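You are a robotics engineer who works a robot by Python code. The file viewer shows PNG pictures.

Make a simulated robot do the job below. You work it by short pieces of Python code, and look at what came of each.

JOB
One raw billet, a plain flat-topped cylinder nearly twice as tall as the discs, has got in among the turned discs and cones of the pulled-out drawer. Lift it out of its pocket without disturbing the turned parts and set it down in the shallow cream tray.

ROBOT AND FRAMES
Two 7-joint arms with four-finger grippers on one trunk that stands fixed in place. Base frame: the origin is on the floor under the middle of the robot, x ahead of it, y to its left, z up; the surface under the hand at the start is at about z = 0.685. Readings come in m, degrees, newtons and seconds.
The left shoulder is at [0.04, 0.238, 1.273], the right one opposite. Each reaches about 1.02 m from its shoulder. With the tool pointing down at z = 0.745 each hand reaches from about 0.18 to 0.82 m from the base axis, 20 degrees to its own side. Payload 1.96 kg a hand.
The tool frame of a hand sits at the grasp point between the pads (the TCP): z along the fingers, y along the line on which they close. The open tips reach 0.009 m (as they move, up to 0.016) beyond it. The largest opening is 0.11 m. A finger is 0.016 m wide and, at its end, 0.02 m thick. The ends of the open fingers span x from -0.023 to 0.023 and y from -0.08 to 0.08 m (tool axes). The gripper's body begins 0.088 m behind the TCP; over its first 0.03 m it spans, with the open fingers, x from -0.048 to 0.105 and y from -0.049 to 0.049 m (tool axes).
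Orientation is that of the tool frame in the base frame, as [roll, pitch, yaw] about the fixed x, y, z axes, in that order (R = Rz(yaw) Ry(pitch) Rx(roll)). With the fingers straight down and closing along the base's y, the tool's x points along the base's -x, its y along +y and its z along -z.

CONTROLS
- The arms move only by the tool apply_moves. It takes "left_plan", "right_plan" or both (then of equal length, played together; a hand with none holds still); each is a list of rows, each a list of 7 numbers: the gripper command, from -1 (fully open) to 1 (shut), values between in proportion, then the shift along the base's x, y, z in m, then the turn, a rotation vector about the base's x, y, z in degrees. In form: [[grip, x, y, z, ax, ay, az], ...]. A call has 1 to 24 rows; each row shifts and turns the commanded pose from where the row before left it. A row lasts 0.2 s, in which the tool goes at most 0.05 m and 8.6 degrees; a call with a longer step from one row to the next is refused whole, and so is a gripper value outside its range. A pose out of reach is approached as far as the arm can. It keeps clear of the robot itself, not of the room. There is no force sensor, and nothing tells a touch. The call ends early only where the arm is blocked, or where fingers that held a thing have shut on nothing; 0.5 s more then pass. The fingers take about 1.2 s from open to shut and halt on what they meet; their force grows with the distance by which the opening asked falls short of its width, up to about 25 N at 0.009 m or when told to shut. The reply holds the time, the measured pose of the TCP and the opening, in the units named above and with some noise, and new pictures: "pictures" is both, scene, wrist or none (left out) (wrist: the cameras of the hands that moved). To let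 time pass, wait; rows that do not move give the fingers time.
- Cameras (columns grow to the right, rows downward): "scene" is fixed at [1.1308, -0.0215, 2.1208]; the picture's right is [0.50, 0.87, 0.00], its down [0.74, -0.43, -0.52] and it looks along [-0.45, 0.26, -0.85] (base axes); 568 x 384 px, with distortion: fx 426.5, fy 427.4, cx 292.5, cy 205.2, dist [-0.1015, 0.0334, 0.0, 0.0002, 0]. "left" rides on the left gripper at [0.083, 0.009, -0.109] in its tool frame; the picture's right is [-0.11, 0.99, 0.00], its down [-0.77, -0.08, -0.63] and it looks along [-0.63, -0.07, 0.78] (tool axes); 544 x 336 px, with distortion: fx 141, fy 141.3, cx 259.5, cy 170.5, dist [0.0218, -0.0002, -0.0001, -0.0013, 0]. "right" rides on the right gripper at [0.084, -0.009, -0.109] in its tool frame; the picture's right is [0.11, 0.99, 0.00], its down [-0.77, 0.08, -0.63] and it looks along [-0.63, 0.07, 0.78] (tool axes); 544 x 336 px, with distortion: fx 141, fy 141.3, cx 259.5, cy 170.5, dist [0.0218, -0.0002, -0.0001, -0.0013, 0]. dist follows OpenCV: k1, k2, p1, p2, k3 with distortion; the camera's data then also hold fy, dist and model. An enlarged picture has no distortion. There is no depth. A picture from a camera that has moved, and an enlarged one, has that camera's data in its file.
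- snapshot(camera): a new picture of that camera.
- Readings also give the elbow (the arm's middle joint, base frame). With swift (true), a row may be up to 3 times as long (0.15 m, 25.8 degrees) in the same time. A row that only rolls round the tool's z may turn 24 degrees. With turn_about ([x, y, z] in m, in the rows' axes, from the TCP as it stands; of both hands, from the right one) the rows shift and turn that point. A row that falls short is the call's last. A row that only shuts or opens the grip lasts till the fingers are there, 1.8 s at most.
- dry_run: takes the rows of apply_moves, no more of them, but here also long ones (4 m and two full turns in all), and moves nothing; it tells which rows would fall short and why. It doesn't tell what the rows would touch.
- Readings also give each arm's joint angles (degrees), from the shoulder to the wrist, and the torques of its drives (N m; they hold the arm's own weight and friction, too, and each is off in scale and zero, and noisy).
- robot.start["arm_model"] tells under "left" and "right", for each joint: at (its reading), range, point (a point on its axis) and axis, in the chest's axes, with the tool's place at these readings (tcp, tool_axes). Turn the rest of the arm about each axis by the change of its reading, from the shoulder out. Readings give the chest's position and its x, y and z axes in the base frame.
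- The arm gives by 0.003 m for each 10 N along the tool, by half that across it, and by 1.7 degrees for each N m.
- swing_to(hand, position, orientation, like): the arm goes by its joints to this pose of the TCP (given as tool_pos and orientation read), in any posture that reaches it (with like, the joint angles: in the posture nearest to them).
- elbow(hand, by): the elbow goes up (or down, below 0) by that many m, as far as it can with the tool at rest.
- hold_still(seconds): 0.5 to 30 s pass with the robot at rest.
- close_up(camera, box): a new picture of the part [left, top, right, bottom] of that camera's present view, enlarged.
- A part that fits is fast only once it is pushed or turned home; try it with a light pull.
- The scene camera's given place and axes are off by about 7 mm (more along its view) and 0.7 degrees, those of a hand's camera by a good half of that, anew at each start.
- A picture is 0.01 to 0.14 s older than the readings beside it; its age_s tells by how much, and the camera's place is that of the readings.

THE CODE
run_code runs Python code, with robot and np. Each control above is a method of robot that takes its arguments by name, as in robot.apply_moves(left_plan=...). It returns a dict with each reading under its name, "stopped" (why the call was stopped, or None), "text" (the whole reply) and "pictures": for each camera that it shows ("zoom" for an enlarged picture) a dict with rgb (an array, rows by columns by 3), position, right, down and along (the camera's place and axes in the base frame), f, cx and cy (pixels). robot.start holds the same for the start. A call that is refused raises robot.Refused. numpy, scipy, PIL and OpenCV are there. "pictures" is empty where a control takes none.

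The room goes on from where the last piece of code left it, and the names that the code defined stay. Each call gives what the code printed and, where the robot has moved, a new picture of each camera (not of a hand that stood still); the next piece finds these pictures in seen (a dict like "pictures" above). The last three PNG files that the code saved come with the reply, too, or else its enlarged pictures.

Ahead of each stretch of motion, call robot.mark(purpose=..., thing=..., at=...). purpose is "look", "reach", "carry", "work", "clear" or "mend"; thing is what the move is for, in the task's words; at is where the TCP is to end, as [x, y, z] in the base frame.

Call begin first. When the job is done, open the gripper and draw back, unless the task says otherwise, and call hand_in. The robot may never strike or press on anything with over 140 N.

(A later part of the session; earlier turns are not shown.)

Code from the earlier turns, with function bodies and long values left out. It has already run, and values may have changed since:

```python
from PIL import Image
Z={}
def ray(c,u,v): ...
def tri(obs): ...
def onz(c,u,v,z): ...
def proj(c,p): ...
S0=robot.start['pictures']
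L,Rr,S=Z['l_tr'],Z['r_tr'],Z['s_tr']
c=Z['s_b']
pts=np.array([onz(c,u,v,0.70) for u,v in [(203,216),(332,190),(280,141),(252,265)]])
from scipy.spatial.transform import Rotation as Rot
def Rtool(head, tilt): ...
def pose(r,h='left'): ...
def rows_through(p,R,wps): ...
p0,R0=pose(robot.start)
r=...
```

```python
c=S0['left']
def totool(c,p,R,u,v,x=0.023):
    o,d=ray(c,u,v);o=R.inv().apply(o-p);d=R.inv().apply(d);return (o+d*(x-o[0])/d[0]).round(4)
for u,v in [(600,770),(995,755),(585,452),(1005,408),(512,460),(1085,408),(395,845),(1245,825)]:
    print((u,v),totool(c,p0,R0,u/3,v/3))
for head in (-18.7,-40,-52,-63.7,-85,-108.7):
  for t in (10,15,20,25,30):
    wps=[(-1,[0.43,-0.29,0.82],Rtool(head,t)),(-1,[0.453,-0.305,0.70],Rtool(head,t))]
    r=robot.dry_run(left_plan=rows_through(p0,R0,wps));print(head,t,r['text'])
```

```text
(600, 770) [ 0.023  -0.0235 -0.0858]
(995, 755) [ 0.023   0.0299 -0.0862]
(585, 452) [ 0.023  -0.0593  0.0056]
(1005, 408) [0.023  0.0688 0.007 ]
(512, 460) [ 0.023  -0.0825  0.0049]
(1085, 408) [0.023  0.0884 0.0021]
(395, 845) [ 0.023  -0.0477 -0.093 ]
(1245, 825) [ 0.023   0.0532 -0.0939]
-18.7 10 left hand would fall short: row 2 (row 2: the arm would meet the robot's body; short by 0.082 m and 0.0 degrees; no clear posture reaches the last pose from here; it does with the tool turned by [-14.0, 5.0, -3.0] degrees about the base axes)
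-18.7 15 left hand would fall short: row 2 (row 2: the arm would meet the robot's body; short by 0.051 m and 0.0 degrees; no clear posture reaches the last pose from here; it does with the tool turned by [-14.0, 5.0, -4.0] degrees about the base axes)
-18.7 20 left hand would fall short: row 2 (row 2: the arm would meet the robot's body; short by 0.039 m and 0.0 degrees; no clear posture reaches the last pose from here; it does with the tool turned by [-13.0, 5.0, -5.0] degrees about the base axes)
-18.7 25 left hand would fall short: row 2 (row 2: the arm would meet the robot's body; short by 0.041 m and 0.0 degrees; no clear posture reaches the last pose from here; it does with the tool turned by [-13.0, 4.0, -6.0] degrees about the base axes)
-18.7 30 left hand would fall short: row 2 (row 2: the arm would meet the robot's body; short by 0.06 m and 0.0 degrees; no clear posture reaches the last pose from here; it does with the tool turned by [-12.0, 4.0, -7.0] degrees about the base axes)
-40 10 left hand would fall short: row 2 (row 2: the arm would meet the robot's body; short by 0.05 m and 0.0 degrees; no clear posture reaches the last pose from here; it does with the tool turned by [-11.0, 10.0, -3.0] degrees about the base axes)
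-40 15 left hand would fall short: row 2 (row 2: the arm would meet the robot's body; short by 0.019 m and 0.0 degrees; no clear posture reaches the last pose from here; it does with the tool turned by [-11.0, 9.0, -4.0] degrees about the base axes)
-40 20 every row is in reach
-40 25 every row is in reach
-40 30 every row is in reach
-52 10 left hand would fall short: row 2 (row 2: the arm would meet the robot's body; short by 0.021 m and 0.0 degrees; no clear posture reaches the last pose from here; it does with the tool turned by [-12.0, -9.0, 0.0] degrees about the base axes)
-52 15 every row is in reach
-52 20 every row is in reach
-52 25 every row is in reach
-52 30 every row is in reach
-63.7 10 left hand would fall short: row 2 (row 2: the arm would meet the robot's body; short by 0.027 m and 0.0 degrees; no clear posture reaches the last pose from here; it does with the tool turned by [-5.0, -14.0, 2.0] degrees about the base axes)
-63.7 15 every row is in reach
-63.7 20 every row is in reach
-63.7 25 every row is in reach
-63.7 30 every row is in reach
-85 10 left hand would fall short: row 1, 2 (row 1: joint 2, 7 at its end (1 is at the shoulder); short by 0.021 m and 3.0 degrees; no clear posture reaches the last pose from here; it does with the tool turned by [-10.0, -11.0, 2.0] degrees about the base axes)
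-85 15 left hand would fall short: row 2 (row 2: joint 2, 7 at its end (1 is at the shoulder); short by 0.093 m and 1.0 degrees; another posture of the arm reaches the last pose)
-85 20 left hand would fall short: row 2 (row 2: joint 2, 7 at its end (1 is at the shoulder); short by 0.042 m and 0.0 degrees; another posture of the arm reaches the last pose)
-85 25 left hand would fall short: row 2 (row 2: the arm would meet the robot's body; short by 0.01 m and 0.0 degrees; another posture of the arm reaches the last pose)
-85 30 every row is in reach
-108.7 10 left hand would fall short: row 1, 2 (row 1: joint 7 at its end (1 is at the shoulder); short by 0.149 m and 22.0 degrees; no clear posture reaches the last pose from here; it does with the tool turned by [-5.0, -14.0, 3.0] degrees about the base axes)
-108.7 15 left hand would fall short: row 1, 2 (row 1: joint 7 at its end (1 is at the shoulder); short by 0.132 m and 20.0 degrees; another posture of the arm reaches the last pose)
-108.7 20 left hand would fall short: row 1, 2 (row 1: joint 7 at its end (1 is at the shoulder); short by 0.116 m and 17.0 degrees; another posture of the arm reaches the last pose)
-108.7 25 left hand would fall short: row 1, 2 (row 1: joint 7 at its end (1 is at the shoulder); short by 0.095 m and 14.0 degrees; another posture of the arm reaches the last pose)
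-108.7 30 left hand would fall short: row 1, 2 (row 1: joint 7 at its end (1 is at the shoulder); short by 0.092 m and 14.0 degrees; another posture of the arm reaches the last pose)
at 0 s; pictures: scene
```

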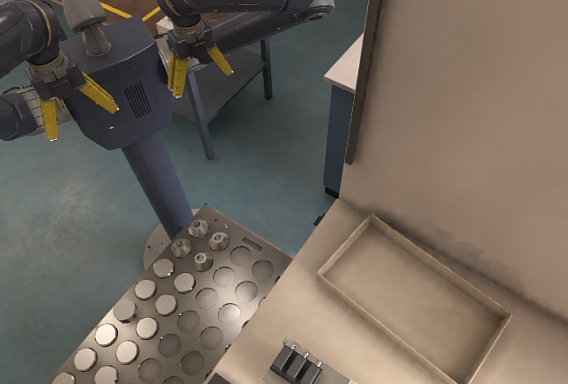

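```python
tA=np.array([0.823,0.224]);tu=np.array([0.946,0.324]);tv=np.array([-0.324,0.946])
def trayxy(a,b): return tA+a*tu+b*tv
for t in (15,18,20,22,25):
  for a,b in ((0.065,0.09),(0.075,0.09),(0.075,0.109)):
   for h2 in (10,):
    xy=trayxy(a,b)
    head=-50
    wps=[(-1,[0.43,-0.29,0.82],Rtool(head,t)),(-1,[0.453,-0.305,0.70],Rtool(head,t)),(-1,[0.453,-0.305,0.80],Rtool(head,t)),(-1,[0.55,0.1,1.24],Rtool(-10,t)),(-1,[*xy,1.23],Rtool(h2,t)),(-1,[*xy,1.14],Rtool(h2,t))]
    r=robot.dry_run(left_plan=rows_through(p0,R0,wps));print(t,a,b,xy.round(3),h2,r['text'])
```

```text
15 0.065 0.09 [0.855 0.33 ] 10 left hand would fall short: row 5, 6 (row 5: joint 7 at its end (1 is at the shoulder); short by 0.082 m and 4.0 degrees; another posture of the arm reaches the last pose)
15 0.075 0.09 [0.865 0.333] 10 left hand would fall short: row 5, 6 (row 5: joint 7 at its end (1 is at the shoulder); short by 0.094 m and 4.0 degrees; another posture of the arm reaches the last pose)
15 0.075 0.109 [0.859 0.351] 10 left hand would fall short: row 5, 6 (row 5: joint 7 at its end (1 is at the shoulder); short by 0.098 m and 4.0 degrees; another posture of the arm reaches the last pose)
18 0.065 0.09 [0.855 0.33 ] 10 left hand would fall short: row 5, 6 (row 5: joint 7 at its end (1 is at the shoulder); short by 0.054 m and 2.0 degrees; another posture of the arm reaches the last pose)
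18 0.075 0.09 [0.865 0.333] 10 left hand would fall short: row 5, 6 (row 5: joint 7 at its end (1 is at the shoulder); short by 0.067 m and 3.0 degrees; another posture of the arm reaches the last pose)
18 0.075 0.109 [0.859 0.351] 10 left hand would fall short: row 5, 6 (row 5: joint 7 at its end (1 is at the shoulder); short by 0.07 m and 3.0 degrees; another posture of the arm reaches the last pose)
20 0.065 0.09 [0.855 0.33 ] 10 left hand would fall short: row 5, 6 (row 5: joint 7 at its end (1 is at the shoulder); short by 0.037 m and 2.0 degrees; another posture of the arm reaches the last pose)
20 0.075 0.09 [0.865 0.333] 10 left hand would fall short: row 5, 6 (row 5: joint 7 at its end (1 is at the shoulder); short by 0.05 m and 2.0 degrees; another posture of the arm reaches the last pose)
20 0.075 0.109 [0.859 0.351] 10 left hand would fall short: row 5, 6 (row 5: joint 7 at its end (1 is at the shoulder); short by 0.053 m and 2.0 degrees; another posture of the arm reaches the last pose)
22 0.065 0.09 [0.855 0.33 ] 10 left hand would fall short: row 5 (row 5: joint 7 at its end (1 is at the shoulder); short by 0.02 m and 1.0 degrees; another posture of the arm reaches the last pose)
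22 0.075 0.09 [0.865 0.333] 10 left hand would fall short: row 5, 6 (row 5: joint 7 at its end (1 is at the shoulder); short by 0.033 m and 2.0 degrees; another posture of the arm reaches the last pose)
22 0.075 0.109 [0.859 0.351] 10 left hand would fall short: row 5, 6 (row 5: joint 7 at its end (1 is at the shoulder); short by 0.035 m and 2.0 degrees; another posture of the arm reaches the last pose)
25 0.065 0.09 [0.855 0.33 ] 10 every row is in reach
25 0.075 0.09 [0.865 0.333] 10 left hand would fall short: row 6 (row 6: joint 7 at its end (1 is at the shoulder); short by 0.09 m and 1.0 degrees; another posture of the arm reaches the last pose)
25 0.075 0.109 [0.859 0.351] 10 left hand would fall short: row 5 (row 5: joint 7 at its end (1 is at the shoulder); short by 0.008 m and 0.0 degrees; another posture of the arm reaches the last pose)
at 0 s; pictures: scene
```

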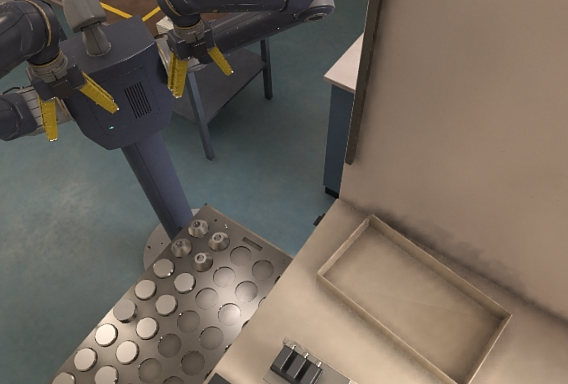

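```python
from scipy.optimize import least_squares
AM=robot.start['arm_model'];CH=np.array([0,0,1.273])
def fk(q,h='left'):
    m=AM[h];R=np.eye(3);t=np.zeros(3);P=[]
    for i in range(7):
        pt=np.array(m['point'][i]);ax=np.array(m['axis'][i]);ax=ax/np.linalg.norm(ax)
        P.append(R@pt+t+CH)
        Ri=Rot.from_rotvec(ax*np.radians(q[i]-m['at'][i])).as_matrix()
        t=R@(pt-Ri@pt)+t;R=R@Ri
    return R@np.array(m['tcp'])+t+CH,Rot.from_matrix(R@np.array(m['tool_axes']).T),np.array(P)
q0=np.array(AM['left']['at']);print(fk(q0)[0],fk(q0)[1].as_euler('xyz',degrees=True))
def ik(p,R,qs,h='left',fix=None):
    rg=np.array(AM[h]['range'])
    def f(q):
        a,B,P=fk(q,h);e=[*(a-p)*1000,*(B*R.inv()).as_rotvec(degrees=True)*3]
        if fix is not None:e.append(q[2]-fix)
        else: e+=list((q-qs)*0.002)
        return e
    s=least_squares(f,np.clip(qs,rg[:,0]+.1,rg[:,1]-.1),bounds=(rg[:,0],rg[:,1]),max_nfev=60)
    return s.x,np.linalg.norm(s.fun[:6])
W=np.array([0.648,0.398])
def segd(a,b,w):
    t=np.clip((w-a)@(b-a)/((b-a)@(b-a)),0,1);return np.linalg.norm(a+t*(b-a)-w)
def wallclear(P): return min(segd(P[3,:2],P[4,:2],W),segd(P[4,:2],P[5,:2],W))
for t,h2 in ((20,10),(20,-10),(20,30),(25,10),(30,10)):
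  print('tilt',t,h2)
  for j3 in (-140,-110,-80,-50,-20,10):
    for seed in ([100,10,j3,30,-90,120,-130],[100,10,j3,30,-150,120,-130],[100,10,j3,30,90,-120,-40]):
        q,e=ik(np.array([0.86,0.325,1.14]),Rtool(h2,t),np.array(seed,float),fix=j3)
        if e<1:
            P=fk(q)[2];print('  ',q.round(0),'elbow',P[3].round(3),'wall',round(wallclear(P),3))
```

```text
[0.3128 0.1889 1.3922] [-1.79906482e+02 -3.46151104e-02 -1.76313253e+02]
tilt 20 10
   [ 93.  25. -80.  46. 104. -99.  60.] elbow [0.454 0.397 1.299] wall 0.035
   [  84.   21.  -50.   46.   86. -114.   62.] elbow [0.461 0.375 1.247] wall 0.046
   [  78.   13.  -20.   46.   64. -125.   57.] elbow [0.47  0.327 1.21 ] wall 0.073
   [  77.    2.   10.   46.   34. -127.   45.] elbow [0.477 0.262 1.202] wall 0.109
tilt 20 -10
   [ 93.  27. -80.  44. 110. -96.  36.] elbow [0.45  0.407 1.3  ] wall 0.017
   [  84.   23.  -50.   44.   92. -110.   39.] elbow [0.458 0.386 1.25 ] wall 0.027
   [  78.   15.  -20.   44.   71. -123.   36.] elbow [0.468 0.341 1.214] wall 0.052
   [  77.    5.   10.   44.   43. -128.   26.] elbow [0.477 0.28  1.207] wall 0.086
tilt 20 30
   [ 110.   16. -140.   42.  -80.   76. -154.] elbow [0.454 0.338 1.398] wall 0.078
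   [ 110.   16. -140.   42.  -80.   76. -154.] elbow [0.454 0.338 1.398] wall 0.078
   [ 102.   21. -110.   42. -113.   90. -156.] elbow [0.457 0.367 1.353] wall 0.059
   [ 102.   21. -110.   42. -113.   90. -156.] elbow [0.457 0.367 1.353] wall 0.059
   [  93.   22.  -80.   42. -145.  105. -164.] elbow [0.462 0.371 1.301] wall 0.056
   [  93.   22.  -80.   42. -145.  105. -164.] elbow [0.462 0.371 1.301] wall 0.056
   [  93.   22.  -80.   42.  101. -105.   82.] elbow [0.462 0.371 1.301] wall 0.056
   [  84.   18.  -50.   42.   82. -118.   82.] elbow [0.469 0.35  1.253] wall 0.068
   [  79.   10.  -20.   42.   58. -127.   77.] elbow [0.475 0.306 1.22 ] wall 0.096
   [  78.    1.   10.   42.   26. -126.   63.] elbow [0.48  0.248 1.214] wall 0.131
tilt 25 10
   [ 114.   21. -140.   54.  -77.   61. -164.] elbow [0.435 0.379 1.418] wall 0.053
   [ 114.   21. -140.   54.  -77.   61. -164.] elbow [0.435 0.379 1.418] wall 0.053
   [ 104.   28. -110.   54. -109.   78. -165.] elbow [0.438 0.416 1.358] wall 0.036
   [ 104.   28. -110.   54. -109.   78. -165.] elbow [0.438 0.416 1.358] wall 0.036
   [ 92.  29. -80.  54.  99. -95.  64.] elbow [0.444 0.421 1.292] wall 0.032
   [  81.   24.  -50.   54.   83. -111.   64.] elbow [0.453 0.395 1.229] wall 0.043
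   [  74.   14.  -20.   54.   63. -123.   58.] elbow [0.463 0.337 1.182] wall 0.072
   [  73.    2.   10.   54.   34. -126.   43.] elbow [0.472 0.257 1.172] wall 0.111
tilt 30 10
   [ 115.   23. -140.   61.  -83.   54. -154.] elbow [0.426 0.394 1.426] wall 0.054
   [ 115.   23. -140.   61.  -83.   54. -154.] elbow [0.426 0.394 1.426] wall 0.054
   [ 104.   30. -110.   61. -114.   73. -157.] elbow [0.429 0.435 1.358] wall 0.036
   [ 104.   30. -110.   61. -114.   73. -157.] elbow [0.429 0.435 1.358] wall 0.036
   [  91.   31.  -80.   61. -140.   91. -167.] elbow [0.435 0.441 1.284] wall 0.033
   [  91.   31.  -80.   61. -140.   91. -167.] elbow [0.435 0.441 1.284] wall 0.033
   [ 91.  31. -80.  61.  93. -91.  67.] elbow [0.435 0.44  1.284] wall 0.033
   [  79.   26.  -50.   61.   80. -107.   65.] elbow [0.444 0.412 1.213] wall 0.043
   [  71.   16.  -20.   61.   61. -121.   58.] elbow [0.455 0.346 1.159] wall 0.072
   [  69.    1.   10.   61.   32. -123.   41.] elbow [0.465 0.253 1.147] wall 0.111
at 0 s; pictures: none, as the robot has not moved
```

```python
for t in (22,25):
 for h2 in (30,40,50):
  xy=trayxy(0.066,0.09)
  s=''
  for z in (1.215,1.14):
   for j3 in (-135,-100,-75):
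    q,e=ik(np.array([*xy,z]),Rtool(h2,t),np.array([100,10,j3,40,-100,90,-140.]),fix=j3)
    s+=f' | z{z} j3 {j3}: '+(f'j4 {q[3]:.0f} j5 {q[4]:.0f} j7 {q[6]:.0f} wall {wallclear(fk(q)[2]):.3f}' if e<1 else 'no')
  print(t,h2,s)
  for head in (-30,-35,-40):
    wps=[(-1,[0.44,-0.295,0.80],Rtool(head,t)),(-1,[0.456,-0.31,0.69],Rtool(head,t)),(-1,[0.453,-0.305,0.80],Rtool(head,t)),(-1,[0.58,0.1,1.22],Rtool(15,t)),(-1,[*xy,1.215],Rtool(h2,t)),(-1,[*xy,1.135],Rtool(h2,t))]
    r=robot.dry_run(left_plan=rows_through(p0,R0,wps));print('    ',head,r['text'])
```

```text
22 30  | z1.215 j3 -135: j4 41 j5 -87 j7 -157 wall 0.076 | z1.215 j3 -100: j4 41 j5 -125 j7 -161 wall 0.059 | z1.215 j3 -75: j4 41 j5 -152 j7 -170 wall 0.058 | z1.14 j3 -135: j4 47 j5 -88 j7 -149 wall 0.069 | z1.14 j3 -100: j4 47 j5 -125 j7 -154 wall 0.051 | z1.14 j3 -75: j4 47 j5 -151 j7 -163 wall 0.050
     -30 left hand would fall short: row 2 (row 2: the arm would meet the robot's body; short by 0.013 m and 0.0 degrees; another posture of the arm reaches the last pose)
     -35 every row is in reach
     -40 every row is in reach
22 40  | z1.215 j3 -135: j4 37 j5 -90 j7 -151 wall 0.089 | z1.215 j3 -100: j4 37 j5 -129 j7 -155 wall 0.073 | z1.215 j3 -75: j4 37 j5 -156 j7 -163 wall 0.072 | z1.14 j3 -135: j4 43 j5 -90 j7 -142 wall 0.080 | z1.14 j3 -100: j4 43 j5 -128 j7 -147 wall 0.062 | z1.14 j3 -75: j4 43 j5 -155 j7 -156 wall 0.062
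     -30 left hand would fall short: row 2 (row 2: the arm would meet the robot's body; short by 0.013 m and 0.0 degrees; another posture of the arm reaches the last pose)
     -35 every row is in reach
     -40 every row is in reach
22 50  | z1.215 j3 -135: j4 30 j5 -93 j7 -146 wall 0.104 | z1.215 j3 -100: j4 30 j5 -132 j7 -151 wall 0.090 | z1.215 j3 -75: j4 30 j5 -160 j7 -158 wall 0.090 | z1.14 j3 -135: j4 38 j5 -93 j7 -137 wall 0.093 | z1.14 j3 -100: j4 38 j5 -131 j7 -142 wall 0.076 | z1.14 j3 -75: j4 38 j5 -159 j7 -150 wall 0.076
     -30 left hand would fall short: row 2 (row 2: the arm would meet the robot's body; short by 0.013 m and 0.0 degrees; another posture of the arm reaches the last pose)
     -35 every row is in reach
     -40 every row is in reach
25 30  | z1.215 j3 -135: j4 47 j5 -89 j7 -151 wall 0.077 | z1.215 j3 -100: j4 47 j5 -127 j7 -157 wall 0.058 | z1.215 j3 -75: j4 47 j5 -154 j7 -166 wall 0.057 | z1.14 j3 -135: j4 52 j5 -91 j7 -144 wall 0.070 | z1.14 j3 -100: j4 52 j5 -128 j7 -150 wall 0.051 | z1.14 j3 -75: j4 52 j5 -153 j7 -160 wall 0.051
     -30 left hand would fall short: row 2 (row 2: the arm would meet the robot's body; short by 0.023 m and 0.0 degrees; another posture of the arm reaches the last pose)
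     -35 every row is in reach
     -40 every row is in reach
25 40  | z1.215 j3 -135: j4 42 j5 -92 j7 -145 wall 0.090 | z1.215 j3 -100: j4 42 j5 -131 j7 -151 wall 0.071 | z1.215 j3 -75: j4 42 j5 -158 j7 -160 wall 0.070 | z1.14 j3 -135: j4 48 j5 -94 j7 -137 wall 0.082 | z1.14 j3 -100: j4 48 j5 -131 j7 -143 wall 0.063 | z1.14 j3 -75: j4 48 j5 -158 j7 -153 wall 0.063
     -30 left hand would fall short: row 2 (row 2: the arm would meet the robot's body; short by 0.023 m and 0.0 degrees; another posture of the arm reaches the last pose)
     -35 every row is in reach
     -40 every row is in reach
25 50  | z1.215 j3 -135: j4 36 j5 -95 j7 -141 wall 0.104 | z1.215 j3 -100: j4 36 j5 -134 j7 -146 wall 0.087 | z1.215 j3 -75: j4 36 j5 -163 j7 -155 wall 0.087 | z1.14 j3 -135: j4 42 j5 -96 j7 -132 wall 0.095 | z1.14 j3 -100: j4 42 j5 -134 j7 -138 wall 0.076 | z1.14 j3 -75: j4 42 j5 -162 j7 -148 wall 0.076
     -30 left hand would fall short: row 2 (row 2: the arm would meet the robot's body; short by 0.023 m and 0.0 degrees; another posture of the arm reaches the last pose)
     -35 every row is in reach
     -40 every row is in reach
at 0 s; pictures: scene
```

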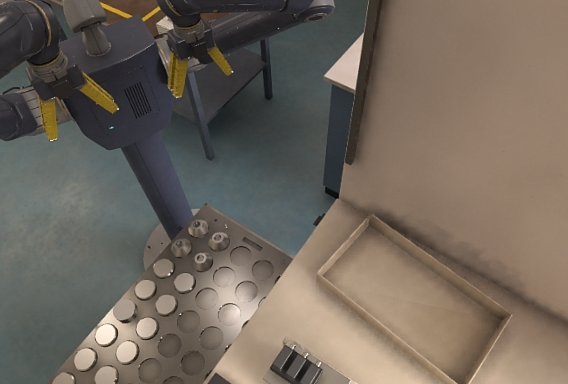

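```python
from scipy.spatial.transform import Slerp
def bez(P,s):
    P=[np.array(p,float) for p in P]
    while len(P)>1:P=[a*(1-s)+b*s for a,b in zip(P[:-1],P[1:])]
    return P[0]
def prof(n,ramp=2):
    w=np.ones(n)
    for i in range(ramp): w[i]=min(w[i],(i+1)/(ramp+1));w[-1-i]=min(w[-1-i],(i+1)/(ramp+1))
    return np.cumsum(w)/w.sum()
def curve(P,n,ramp=2):
    ss=np.linspace(0,1,400);pts=np.array([bez(P,s) for s in ss]);L=np.r_[0,np.cumsum(np.linalg.norm(np.diff(pts,axis=0),axis=1))]
    u=prof(n,ramp);return [bez(P,np.interp(x*L[-1],L,ss)) for x in u],u
TILT=22;HEAD=-38
pre=np.array([0.440,-0.295,0.785])
pts,u=curve([p0,[0.37,0.09,1.08],[0.42,-0.25,0.92],pre],20)
sl=Slerp([0,1],Rot.concatenate([R0,Rtool(HEAD,TILT)]))
rows=rows_through(p0,R0,[(-1,p,sl(min(x,1))) for p,x in zip(pts,u)])
print(np.linalg.norm(np.array(rows)[:,1:4],axis=1).max())
d=robot.dry_run(left_plan=rows);print(d['text'])
if 'every row' in d['text']:
    robot.mark(purpose='reach',thing='raw billet',at=pre.tolist())
    r1=robot.apply_moves(left_plan=rows);print(r1['text'])
    cp,cR=pre.copy(),Rtool(HEAD,TILT)
```

```text
0.04423844220322689
every row is in reach
clock: 4.5
left_tool_pos: [0.4396, -0.2964, 0.7871]
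left_orientation: [180.0, 21.7, 141.8]
left_finger_gap: 0.1101
left_joint angles: [70.8, -18.0, -114.3, 79.9, -148.9, 73.9, -125.0]
left_joint torques: [23.5, -7.02, 10.91, 2.0, -0.55, -0.19, -0.04]
left_elbow: [0.4252, 0.0722, 1.1251]
right_tool_pos: [0.3505, -0.1012, 1.4502]
right_orientation: [179.9, -0.1, -176.6]
right_finger_gap: 0.1097
right_joint angles: [133.8, 28.9, -78.0, 106.5, -92.2, 135.3, -144.7]
right_joint torques: [19.29, -1.72, 9.77, -5.3, -0.21, -0.26, 0.0]
right_elbow: [0.3268, -0.4258, 1.5575]
left joints allow a turn about the tool's z of: [60.0, -310.0]
chest position: [-0.0005, -0.0007, 1.2737]
chest axes: [[1.0, 0.0, 0.0], [0.0, 1.0, 0.0], [0.0, 0.0, 1.0]]
at 4 s; pictures: scene, left
```

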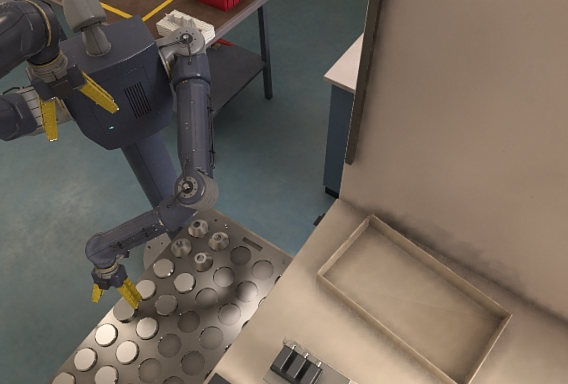

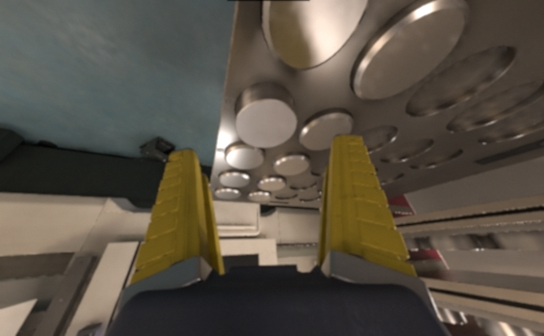

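```python
Z['l1']=robot.close_up(camera='left',box=[205,70,365,180])['pictures']['zoom']
Z['s1']=robot.close_up(camera='scene',box=[75,268,180,339])['pictures']['zoom']
Z['r1']=robot.close_up(camera='right',box=[175,60,270,121])['pictures']['zoom']
def show(k,s=2):
    a=Z[k]['rgb'];Image.fromarray(a).resize((a.shape[1]*s,a.shape[0]*s),Image.LANCZOS).save(f'{k}.png')
for k in ('l1','s1','r1'):show(k);print({a:b for a,b in Z[k].items() if a!='rgb'})
```

```text
{'position': array([ 0.3526, -0.2166,  0.8557]), 'right': array([0.6927, 0.7199, 0.0428]), 'down': array([ 0.3275, -0.3669,  0.8708]), 'along': array([ 0.6426, -0.5892, -0.4899]), 'f': 431.7, 'cx': 194.9, 'cy': 303.6, 'age_s': 0.052}
{'position': array([ 1.1308, -0.0215,  2.1208]), 'right': array([0.4993, 0.8664, 0.    ]), 'down': array([ 0.7405, -0.4267, -0.5193]), 'along': array([-0.4499,  0.2593, -0.8546]), 'f': 2169.4, 'cx': 1145.6, 'cy': -321.1, 'age_s': 0.047}
{'position': array([ 0.2684, -0.1161,  1.5603]), 'right': array([-0.1679,  0.9858,  0.0028]), 'down': array([0.7672, 0.1288, 0.6283]), 'along': array([ 0.6191,  0.1077, -0.778 ]), 'f': 782.9, 'cx': 474.4, 'cy': 603.9, 'age_s': 0.027}
at 4 s; pictures: l1.png, s1.png, r1.png
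```

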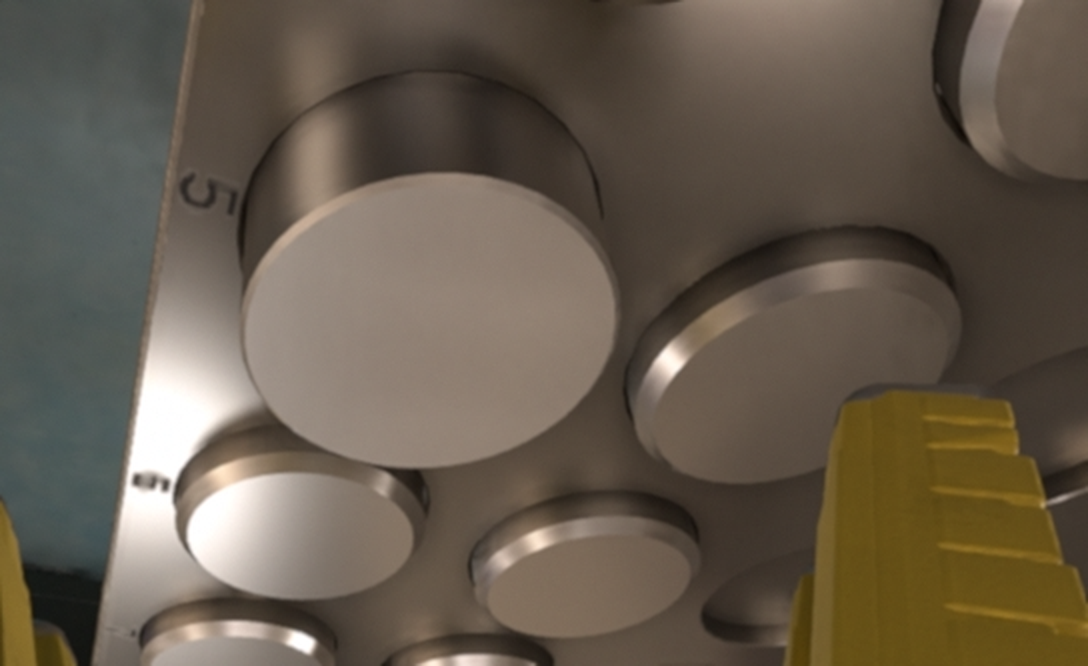

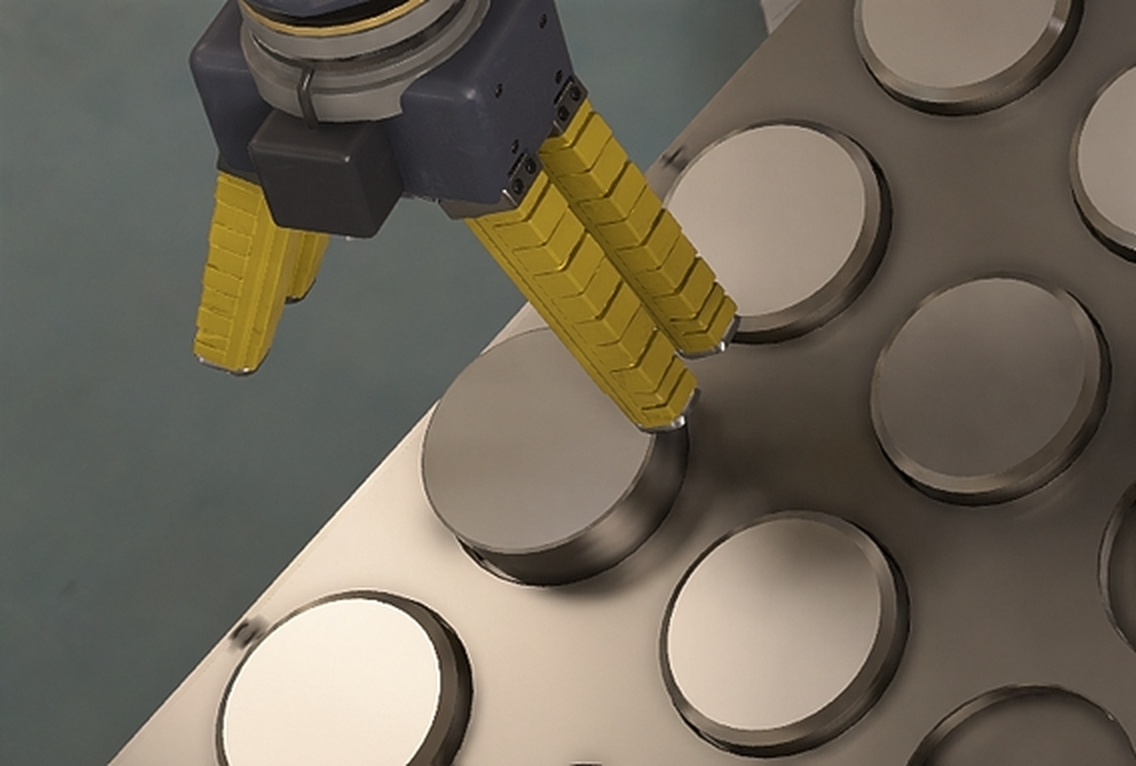

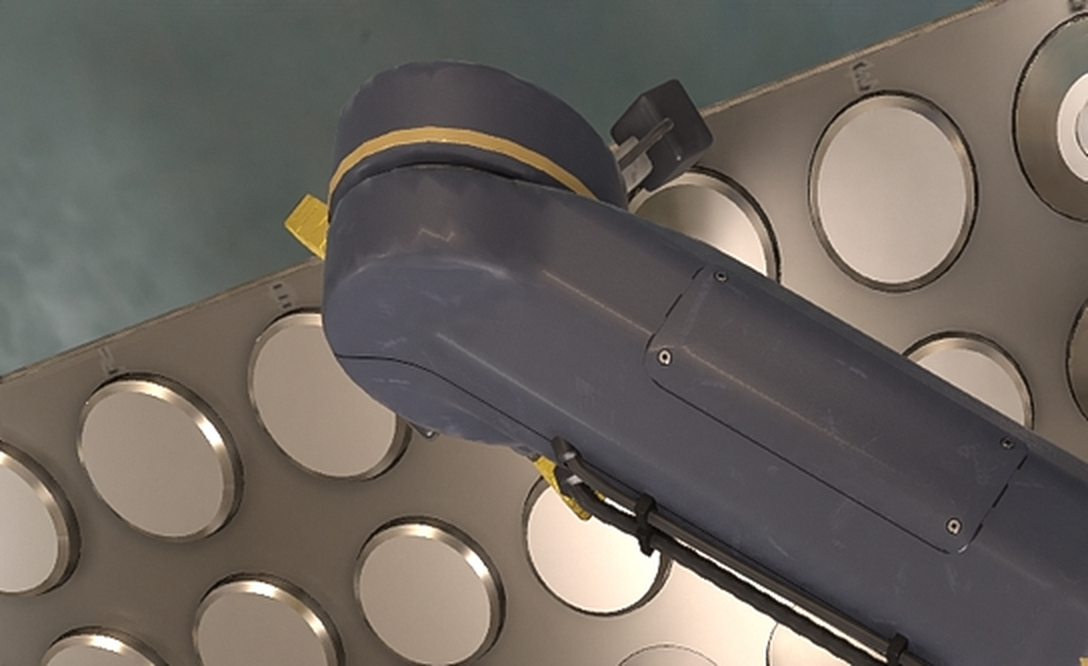

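```python
E={('l1','bt'):[(243,330),(262,270),(320,207),(380,181),(440,173),(510,184),(570,220),(608,265),(620,315),(604,370),(560,418),(500,453),(430,467),(360,460),(300,435),(258,388)],
('l1','bb'):[(250,205),(290,127),(350,87),(430,70),(500,84),(560,122),(592,175)],
('l1','d6'):[(186,527),(210,492),(260,474),(300,472),(360,485),(402,512),(415,537),(395,572),(350,594),(310,599),(250,589),(205,562)],
('l1','d5b'):[(653,425),(680,370),(740,322),(800,297),(860,289),(915,300),(946,340),(750,483),(700,477),(665,455),(820,469)],
('s1','bt'):[(422,460),(435,408),(480,355),(530,331),(656,440),(640,487),(595,533),(520,554),(465,540),(432,505)],
('s1','d6'):[(229,725),(250,665),(300,618),(360,599),(410,615),(440,680),(425,738)],
('s1','d5b'):[(667,640),(690,570),(740,526),(795,514),(850,537),(879,600),(860,668),(810,716),(755,730),(695,705)],
('s1','d4'):[(720,142),(780,125),(835,145),(865,210),(845,268),(800,306),(750,318)]}
C={('r_b','bt'):(262,156),('l_b','bt'):(264,196),('r_b','d4'):(368,117),('l_b','d4'):(349,138),('r_b','d6'):(168,190),('l_b','d6'):(200,243),('r_b','d5b'):(314,266),('l_b','d5b'):(357,285)}
def adj(c,e):
    M=np.array([c['right'],c['down'],c['along']]).T
    M2=M@Rot.from_rotvec(e[3:],degrees=True).as_matrix()
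    d={k:v for k,v in c.items() if k!='rgb'};d.update(position=c['position']+M@e[:3],right=M2[:,0],down=M2[:,1],along=M2[:,2]);return d
p1,R1=pose(r1)
def unpack(x):
    circ={'bt':(x[0],x[1],x[2],x[3]),'bb':(x[0],x[1],x[4],x[3]+0.0003),'d6':(x[5],x[6],x[7],x[8]),'d5b':(x[9],x[10],x[7],x[8]),'d4':(x[11],x[12],x[7],x[8])}
    return circ,{'l':x[13:19],'s':x[19:25],'r':x[25:31]}
def res(x,fing=True):
    circ,er=unpack(x);o=[]
    for (k,n),pts in E.items():
        c=adj(Z[k],er[k[0]]);cx,cy,cz,rr=circ[n]
        for u,v in pts:
            p=onz(c,u/2-.25,v/2-.25,cz);o.append((np.hypot(p[0]-cx,p[1]-cy)-rr)/0.0006)
    for (k,n),uv in C.items():
        o+=list((proj(adj(Z[k],er[k[0]]),circ[n][:3])-uv)/1.5)
    if fing:
        c=adj(Z['s1'],er['s'])
        a=proj(c,p1+R1.apply([-0.015,-0.07,0.005]));b=proj(c,p1+R1.apply([-0.015,0.07,0.005]))
        o+=list(((a+b)/2-np.array([226+670,355+412])/4)/3)
        c=adj(S0['left'],er['l'])
        for A,B in (((600,770),(995,755)),((585,452),(1005,408)),((512,460),(1085,408)),((395,845),(1245,825))):
            a=totool(c,p0,R0,A[0]/3-.33,A[1]/3-.33);b=totool(c,p0,R0,B[0]/3-.33,B[1]/3-.33);o.append((a[1]+b[1])/2/0.001)
    for k,(sp,sr) in {'l':(0.003,0.3),'r':(0.003,0.3),'s':(0.006,0.5)}.items():
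        o+=list(er[k][:3]/sp)+list(er[k][3:]/sr)
    return np.array(o)
def totool(c,p,R,u,v,x=0.023):
    o,d=ray(c,u,v);o=R.inv().apply(o-p);d=R.inv().apply(d);return (o+d*(x-o[0])/d[0])
x0=np.r_[0.454,-0.307,0.705,0.0375,0.68,0.499,-0.396,0.69,0.033,0.547,-0.261,0.411,-0.217,np.zeros(18)]
for fing in (False,True):
    s=least_squares(res,x0,args=(fing,),x_scale=np.r_[np.ones(13)*.001,[.001,.001,.001,.1,.1,.1]*3])
    circ,er=unpack(s.x);sd=np.sqrt(np.diag(np.linalg.inv(s.jac.T@s.jac)))
    print(fing,'rms',np.sqrt(np.mean(s.fun**2)).round(2),{k:np.round(v,4).tolist() for k,v in circ.items()},sd[:5].round(4));print({k:v.round(4).tolist() for k,v in er.items()})
```

```text
False rms 0.9 {'bt': [0.4557, -0.2982, 0.7236, 0.0381], 'bb': [0.4557, -0.2982, 0.6936, 0.0384], 'd6': [0.4992, -0.3866, 0.7083, 0.0341], 'd5b': [0.545, -0.2548, 0.7083, 0.0341], 'd4': [0.4134, -0.211, 0.7083, 0.0341]} [0.0019 0.0025 0.0029 0.0002 0.0031]
{'l': [-0.001, 0.0017, 0.0029, -0.0097, 0.1628, -0.5764], 's': [0.0032, -0.0057, 0.001, 0.0708, -0.0919, 0.3958], 'r': [-0.0001, 0.0017, 0.0018, -0.3331, -0.0667, 0.116]}
True rms 0.89 {'bt': [0.4539, -0.3, 0.7234, 0.0382], 'bb': [0.4539, -0.3, 0.6933, 0.0385], 'd6': [0.4972, -0.3885, 0.7081, 0.0341], 'd5b': [0.5433, -0.2567, 0.7081, 0.0341], 'd4': [0.4117, -0.2128, 0.7081, 0.0341]} [0.0011 0.0011 0.0023 0.0002 0.0024]
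{'l': [-0.0037, 0.0019, 0.0028, 0.0584, 0.1607, -0.4856], 's': [0.0024, -0.0056, 0.0016, 0.0601, -0.1298, 0.4921], 'r': [-0.0006, 0.0013, 0.0015, -0.2464, -0.1469, 0.1225]}
at 4 s; pictures: none, as the robot has not moved
```

```python
HEAD=-34
G=np.array([0.4535,-0.2997,0.7185])
pts,u=curve([cp,[0.4535,-0.2997,0.76],G],6)
sl=Slerp([0,1],Rot.concatenate([cR,Rtool(HEAD,TILT)]))
rows=rows_through(cp,cR,[(-0.8,p,sl(min(1,x*1.5))) for p,x in zip(pts,u)])
d=robot.dry_run(left_plan=rows);print(d['text'])
if 'every row' in d['text']:
    robot.mark(purpose='reach',thing='raw billet',at=G.tolist())
    r2=robot.apply_moves(left_plan=rows);print(r2['text'])
    cp,cR=G.copy(),Rtool(HEAD,TILT)
    Z['l2']=robot.close_up(camera='left',box=[155,90,385,250])['pictures']['zoom']
    Z['s2']=robot.close_up(camera='scene',box=[75,268,180,339])['pictures']['zoom']
    show('l2');show('s2')
```

```text
every row is in reach
clock: 6.0
left_tool_pos: [0.4529, -0.3008, 0.7196]
left_orientation: [179.8, 22.2, 145.9]
left_finger_gap: 0.0992
left_joint angles: [63.1, -19.9, -116.3, 68.4, -151.7, 69.3, -124.1]
left_joint torques: [22.25, -9.09, 9.49, 2.0, -0.59, -0.21, -0.09]
left_elbow: [0.3947, 0.0593, 1.0762]
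right_tool_pos: [0.3505, -0.1012, 1.4503]
right_orientation: [179.9, -0.1, -176.6]
right_finger_gap: 0.1097
right_joint angles: [133.8, 28.9, -78.0, 106.5, -92.2, 135.3, -144.7]
right_joint torques: [19.21, -1.52, 9.93, -5.71, -0.21, -0.26, -0.03]
right_elbow: [0.3268, -0.4258, 1.5575]
left joints allow a turn about the tool's z of: [30.0, -310.0]
chest position: [-0.0005, -0.0007, 1.2737]
chest axes: [[1.0, 0.0, 0.0], [0.0, 1.0, 0.0], [0.0, 0.0, 1.0]]
at 6 s; pictures: scene, left, l2.png, s2.png
```

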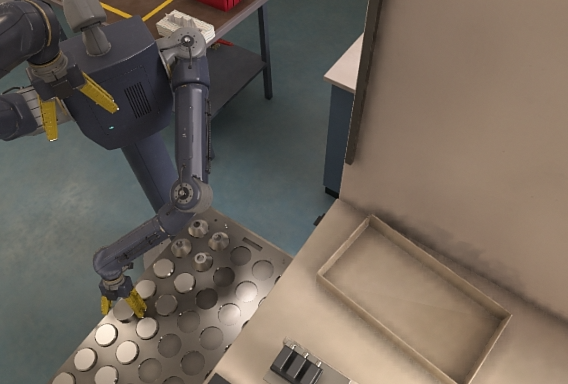

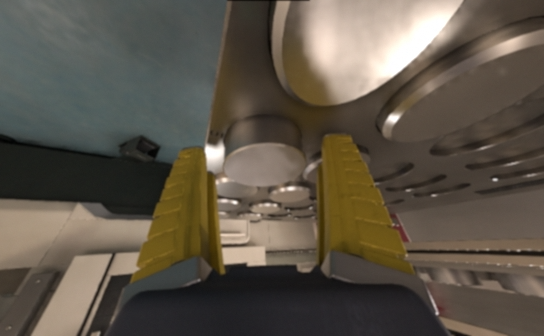

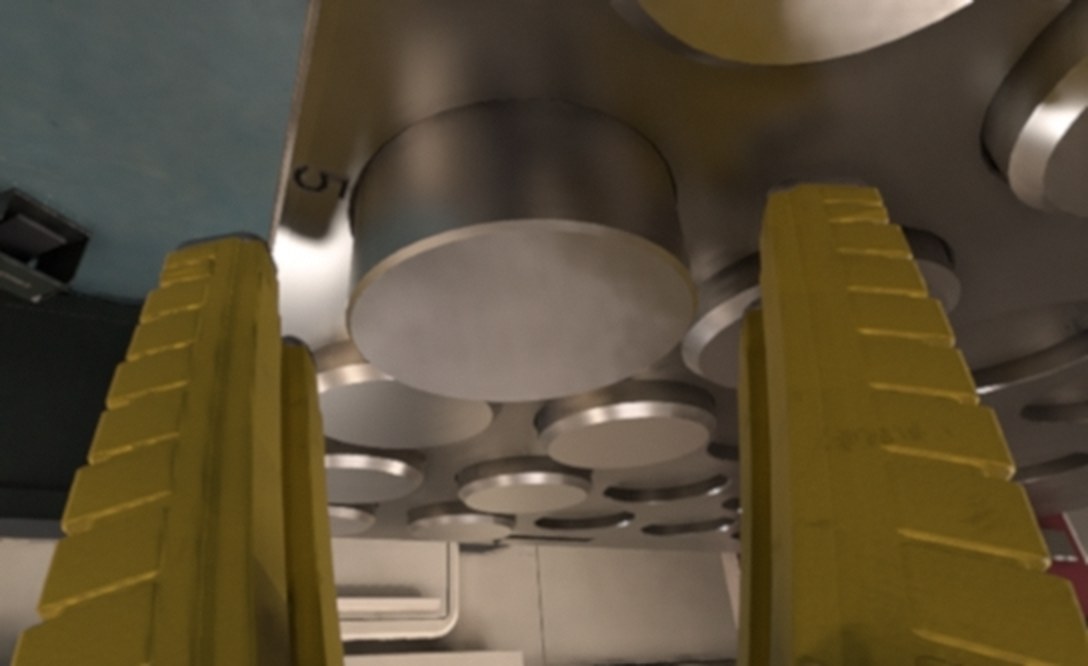

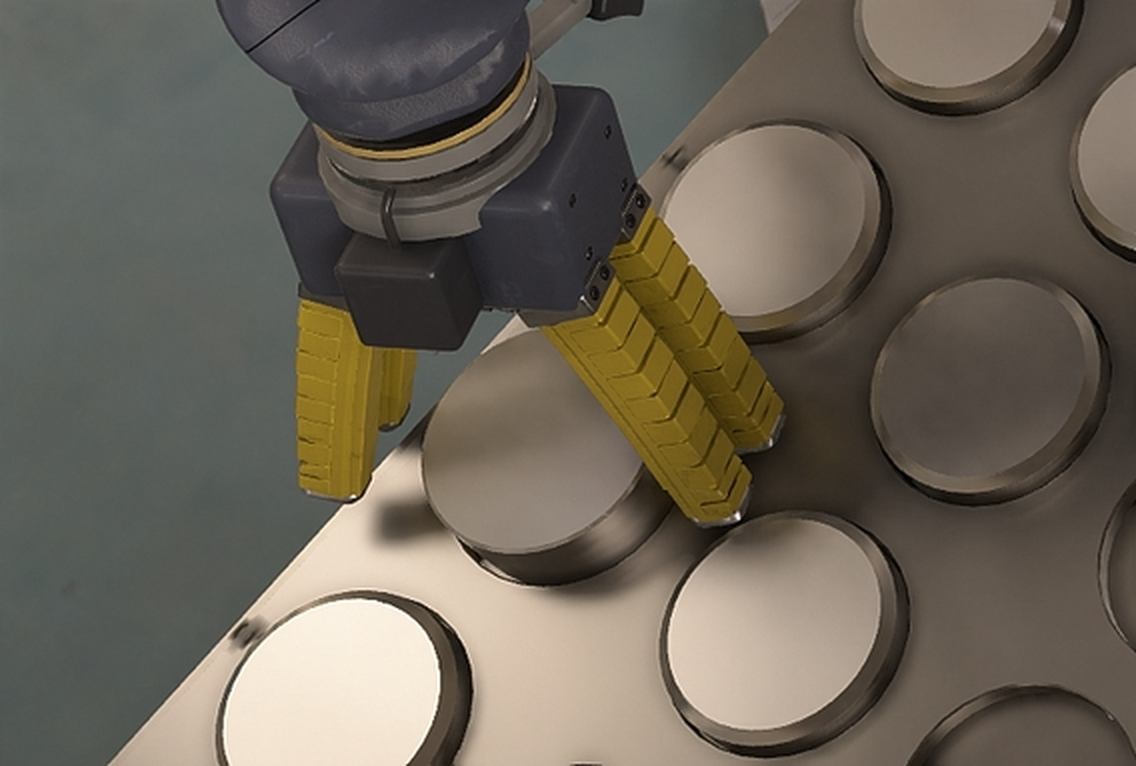

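```python
E[('l2','bt')]=[(347,320),(365,280),(420,240),(480,223),(530,219),(600,226),(660,250),(690,280),(697,303),(680,340),(630,376),(570,396),(510,402),(450,396),(395,377),(360,350)]
E[('l2','bb')]=[(355,190),(385,145),(440,113),(520,97),(600,110),(650,143),(674,182)]
E[('l2','d6')]=[(325,430),(370,445),(410,448),(460,440),(492,414),(350,385)]
s=least_squares(res,s.x,args=(True,),x_scale=np.r_[np.ones(13)*.001,[.001,.001,.001,.1,.1,.1]*3])
circ,er=unpack(s.x);sd=np.sqrt(np.diag(np.linalg.inv(s.jac.T@s.jac)))
print('rms',np.sqrt(np.mean(s.fun**2)).round(2),{k:np.round(v,4).tolist() for k,v in circ.items()},sd[:5].round(4));print({k:v.round(4).tolist() for k,v in er.items()})
p2,R2=pose(r2)
cl,cs=adj(Z['l2'],er['l']),adj(Z['s2'],er['s'])
for n,a,b in [('low +y outer',(872,186),(783,425)),('low -y inner',(265,240),(408,410)),('up -y inner',(305,345),(368,490))]:
    p,e=tri([(cl,a[0]/2,a[1]/2),(cs,b[0]/2,b[1]/2)]);print(n,p,e,R2.inv().apply(p-p2).round(4))
```

```text
rms 1.05 {'bt': [0.4521, -0.2979, 0.725, 0.038], 'bb': [0.4521, -0.2979, 0.695, 0.0383], 'd6': [0.4956, -0.3859, 0.7091, 0.0338], 'd5b': [0.541, -0.2549, 0.7091, 0.0338], 'd4': [0.4097, -0.2112, 0.7091, 0.0338]} [0.0009 0.0008 0.0022 0.0001 0.0022]
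{'l': [-0.004, 0.0014, 0.001, 0.1233, 0.283, -0.4968], 's': [-0.0016, -0.0045, 0.0061, 0.2229, -0.0733, 0.3271], 'r': [-0.0001, 0.0007, 0.0016, -0.1783, -0.0452, 0.1242]}
low +y outer [ 0.4797 -0.2286  0.7068] [0.0017, 0.0017] [0.0218 0.0748 0.0052]
low -y inner [ 0.4101 -0.3373  0.703 ] [0.0001, 0.0001] [ 0.0201 -0.0543  0.0095]
up -y inner [ 0.4348 -0.3547  0.7138] [0.0003, 0.0003] [-0.0119 -0.0548  0.0109]
at 6 s; pictures: none, as the robot has not moved
```

```python
dl=np.array([-0.001,0.0022,-0.002])
robot.mark(purpose='reach',thing='raw billet',at=(cp+dl).tolist())
r3=robot.apply_moves(left_plan=[[-0.7,*dl.tolist(),0,0,0],[1,0,0,0,0,0,0]]);print(r3['text'])
cp=cp+dl
Z['l3']=robot.close_up(camera='left',box=[155,90,385,250])['pictures']['zoom']
Z['s3']=robot.close_up(camera='scene',box=[75,268,180,339])['pictures']['zoom']
show('l3');show('s3')
```

```text
clock: 7.5
left_tool_pos: [0.4516, -0.2981, 0.717]
left_orientation: [-179.9, 21.8, 146.1]
left_finger_gap: 0.0721
left_joint angles: [62.9, -19.7, -116.3, 68.4, -151.2, 69.0, -124.4]
left_joint torques: [23.83, -8.02, 8.74, 1.97, -0.57, 0.33, -0.2]
left_elbow: [0.3968, 0.0592, 1.0743]
right_tool_pos: [0.3505, -0.1014, 1.4502]
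right_orientation: [179.9, -0.1, -176.6]
right_finger_gap: 0.1097
right_joint angles: [133.8, 28.9, -78.0, 106.5, -92.2, 135.3, -144.7]
right_joint torques: [19.68, -2.27, 9.82, -5.54, -0.21, -0.23, -0.03]
right_elbow: [0.3268, -0.4258, 1.5575]
left joints allow a turn about the tool's z of: [30.0, -310.0]
chest position: [-0.0005, -0.0008, 1.2737]
chest axes: [[1.0, -0.0001, 0.0], [0.0001, 1.0, 0.0001], [0.0, -0.0001, 1.0]]
at 8 s; pictures: scene, left, l3.png, s3.png
```

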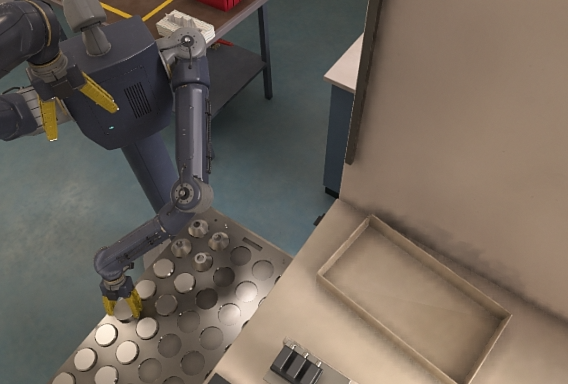

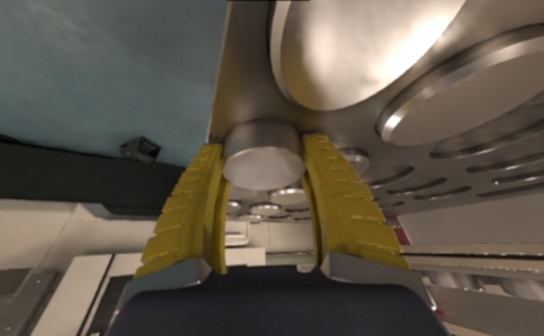

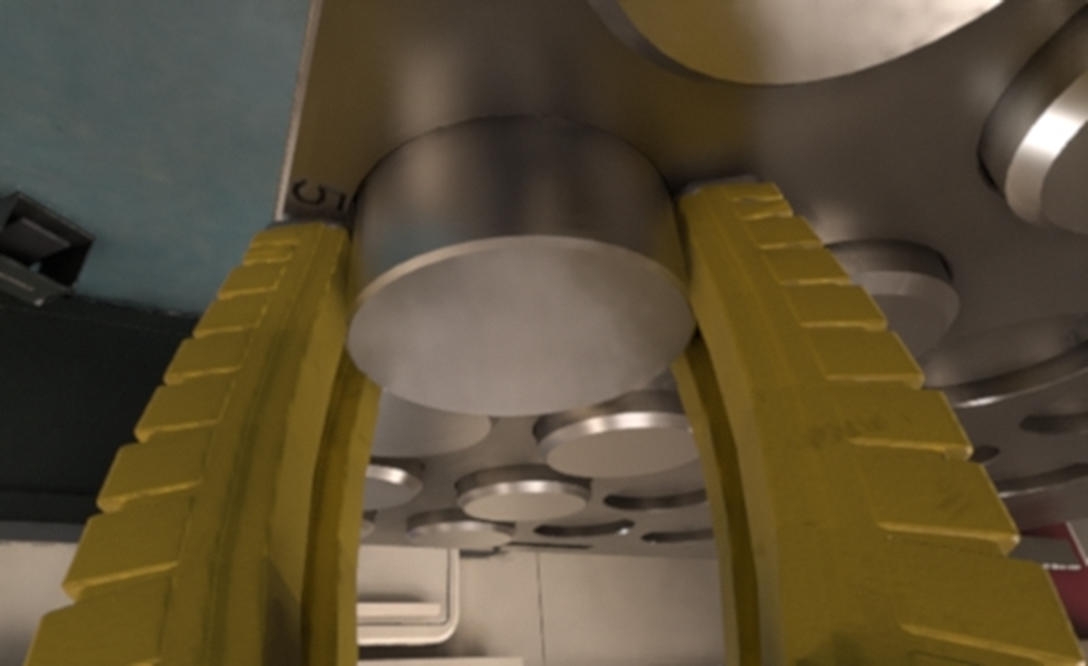

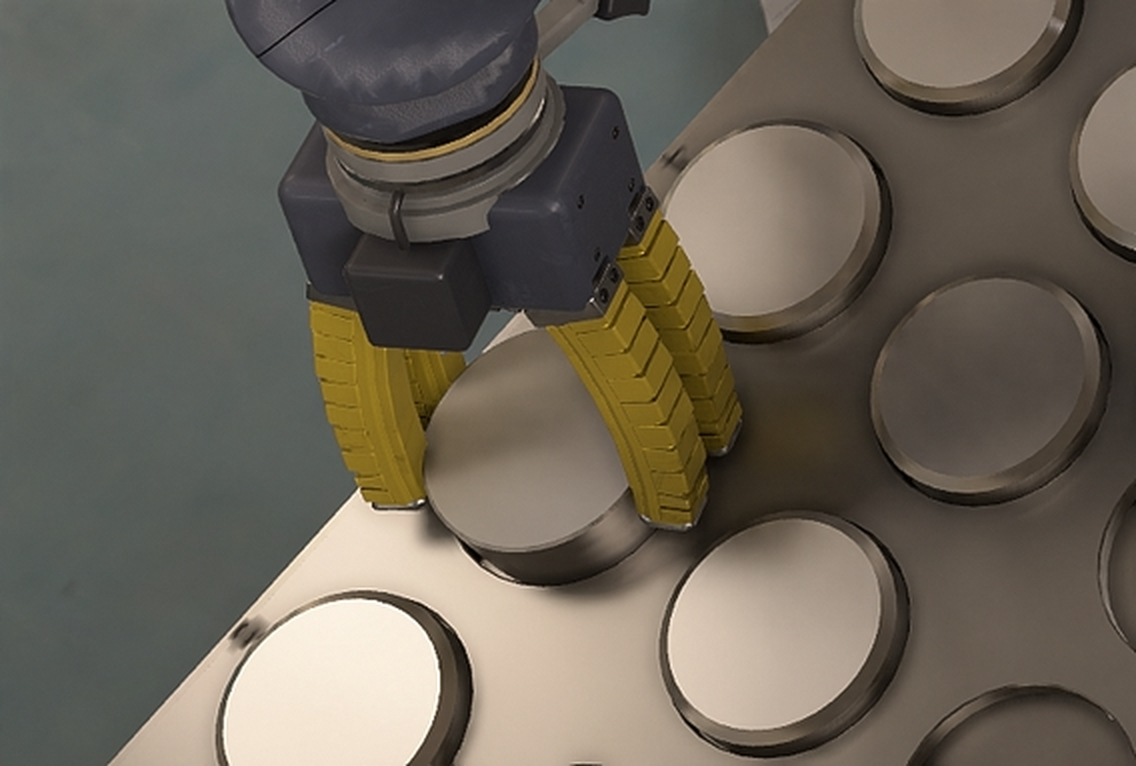

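```python
dz=[0.004,0.008,0.012,0.016,0.016,0.009]
robot.mark(purpose='carry',thing='raw billet',at=(cp+[0,0,sum(dz)]).tolist())
r4=robot.apply_moves(left_plan=[[1,0,0,z,0,0,0] for z in dz]);print(r4['text'])
cp=cp+[0,0,sum(dz)]
Z['l4']=robot.close_up(camera='left',box=[155,90,385,250])['pictures']['zoom']
Z['s4']=robot.close_up(camera='scene',box=[75,268,180,339])['pictures']['zoom']
show('l4');show('s4')
```

```text
clock: 9.1
left_tool_pos: [0.4529, -0.2977, 0.7822]
left_orientation: [180.0, 21.9, 145.9]
left_finger_gap: 0.0716
left_joint angles: [69.7, -18.4, -113.4, 77.2, -149.9, 75.1, -123.6]
left_joint torques: [25.66, -7.79, 12.34, 2.37, -0.92, -0.33, -0.08]
left_elbow: [0.4211, 0.0696, 1.1187]
right_tool_pos: [0.3506, -0.1014, 1.4502]
right_orientation: [179.9, -0.1, -176.6]
right_finger_gap: 0.1097
right_joint angles: [133.8, 28.9, -78.0, 106.5, -92.2, 135.3, -144.7]
right_joint torques: [19.83, -2.51, 9.72, -5.64, -0.25, -0.19, -0.04]
right_elbow: [0.3268, -0.4258, 1.5575]
left joints allow a turn about the tool's z of: [60.0, -310.0]
chest position: [-0.0004, -0.0008, 1.2737]
chest axes: [[1.0, 0.0, -0.0001], [0.0, 1.0, 0.0001], [0.0001, -0.0001, 1.0]]
at 9 s; pictures: scene, left, l4.png, s4.png
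```

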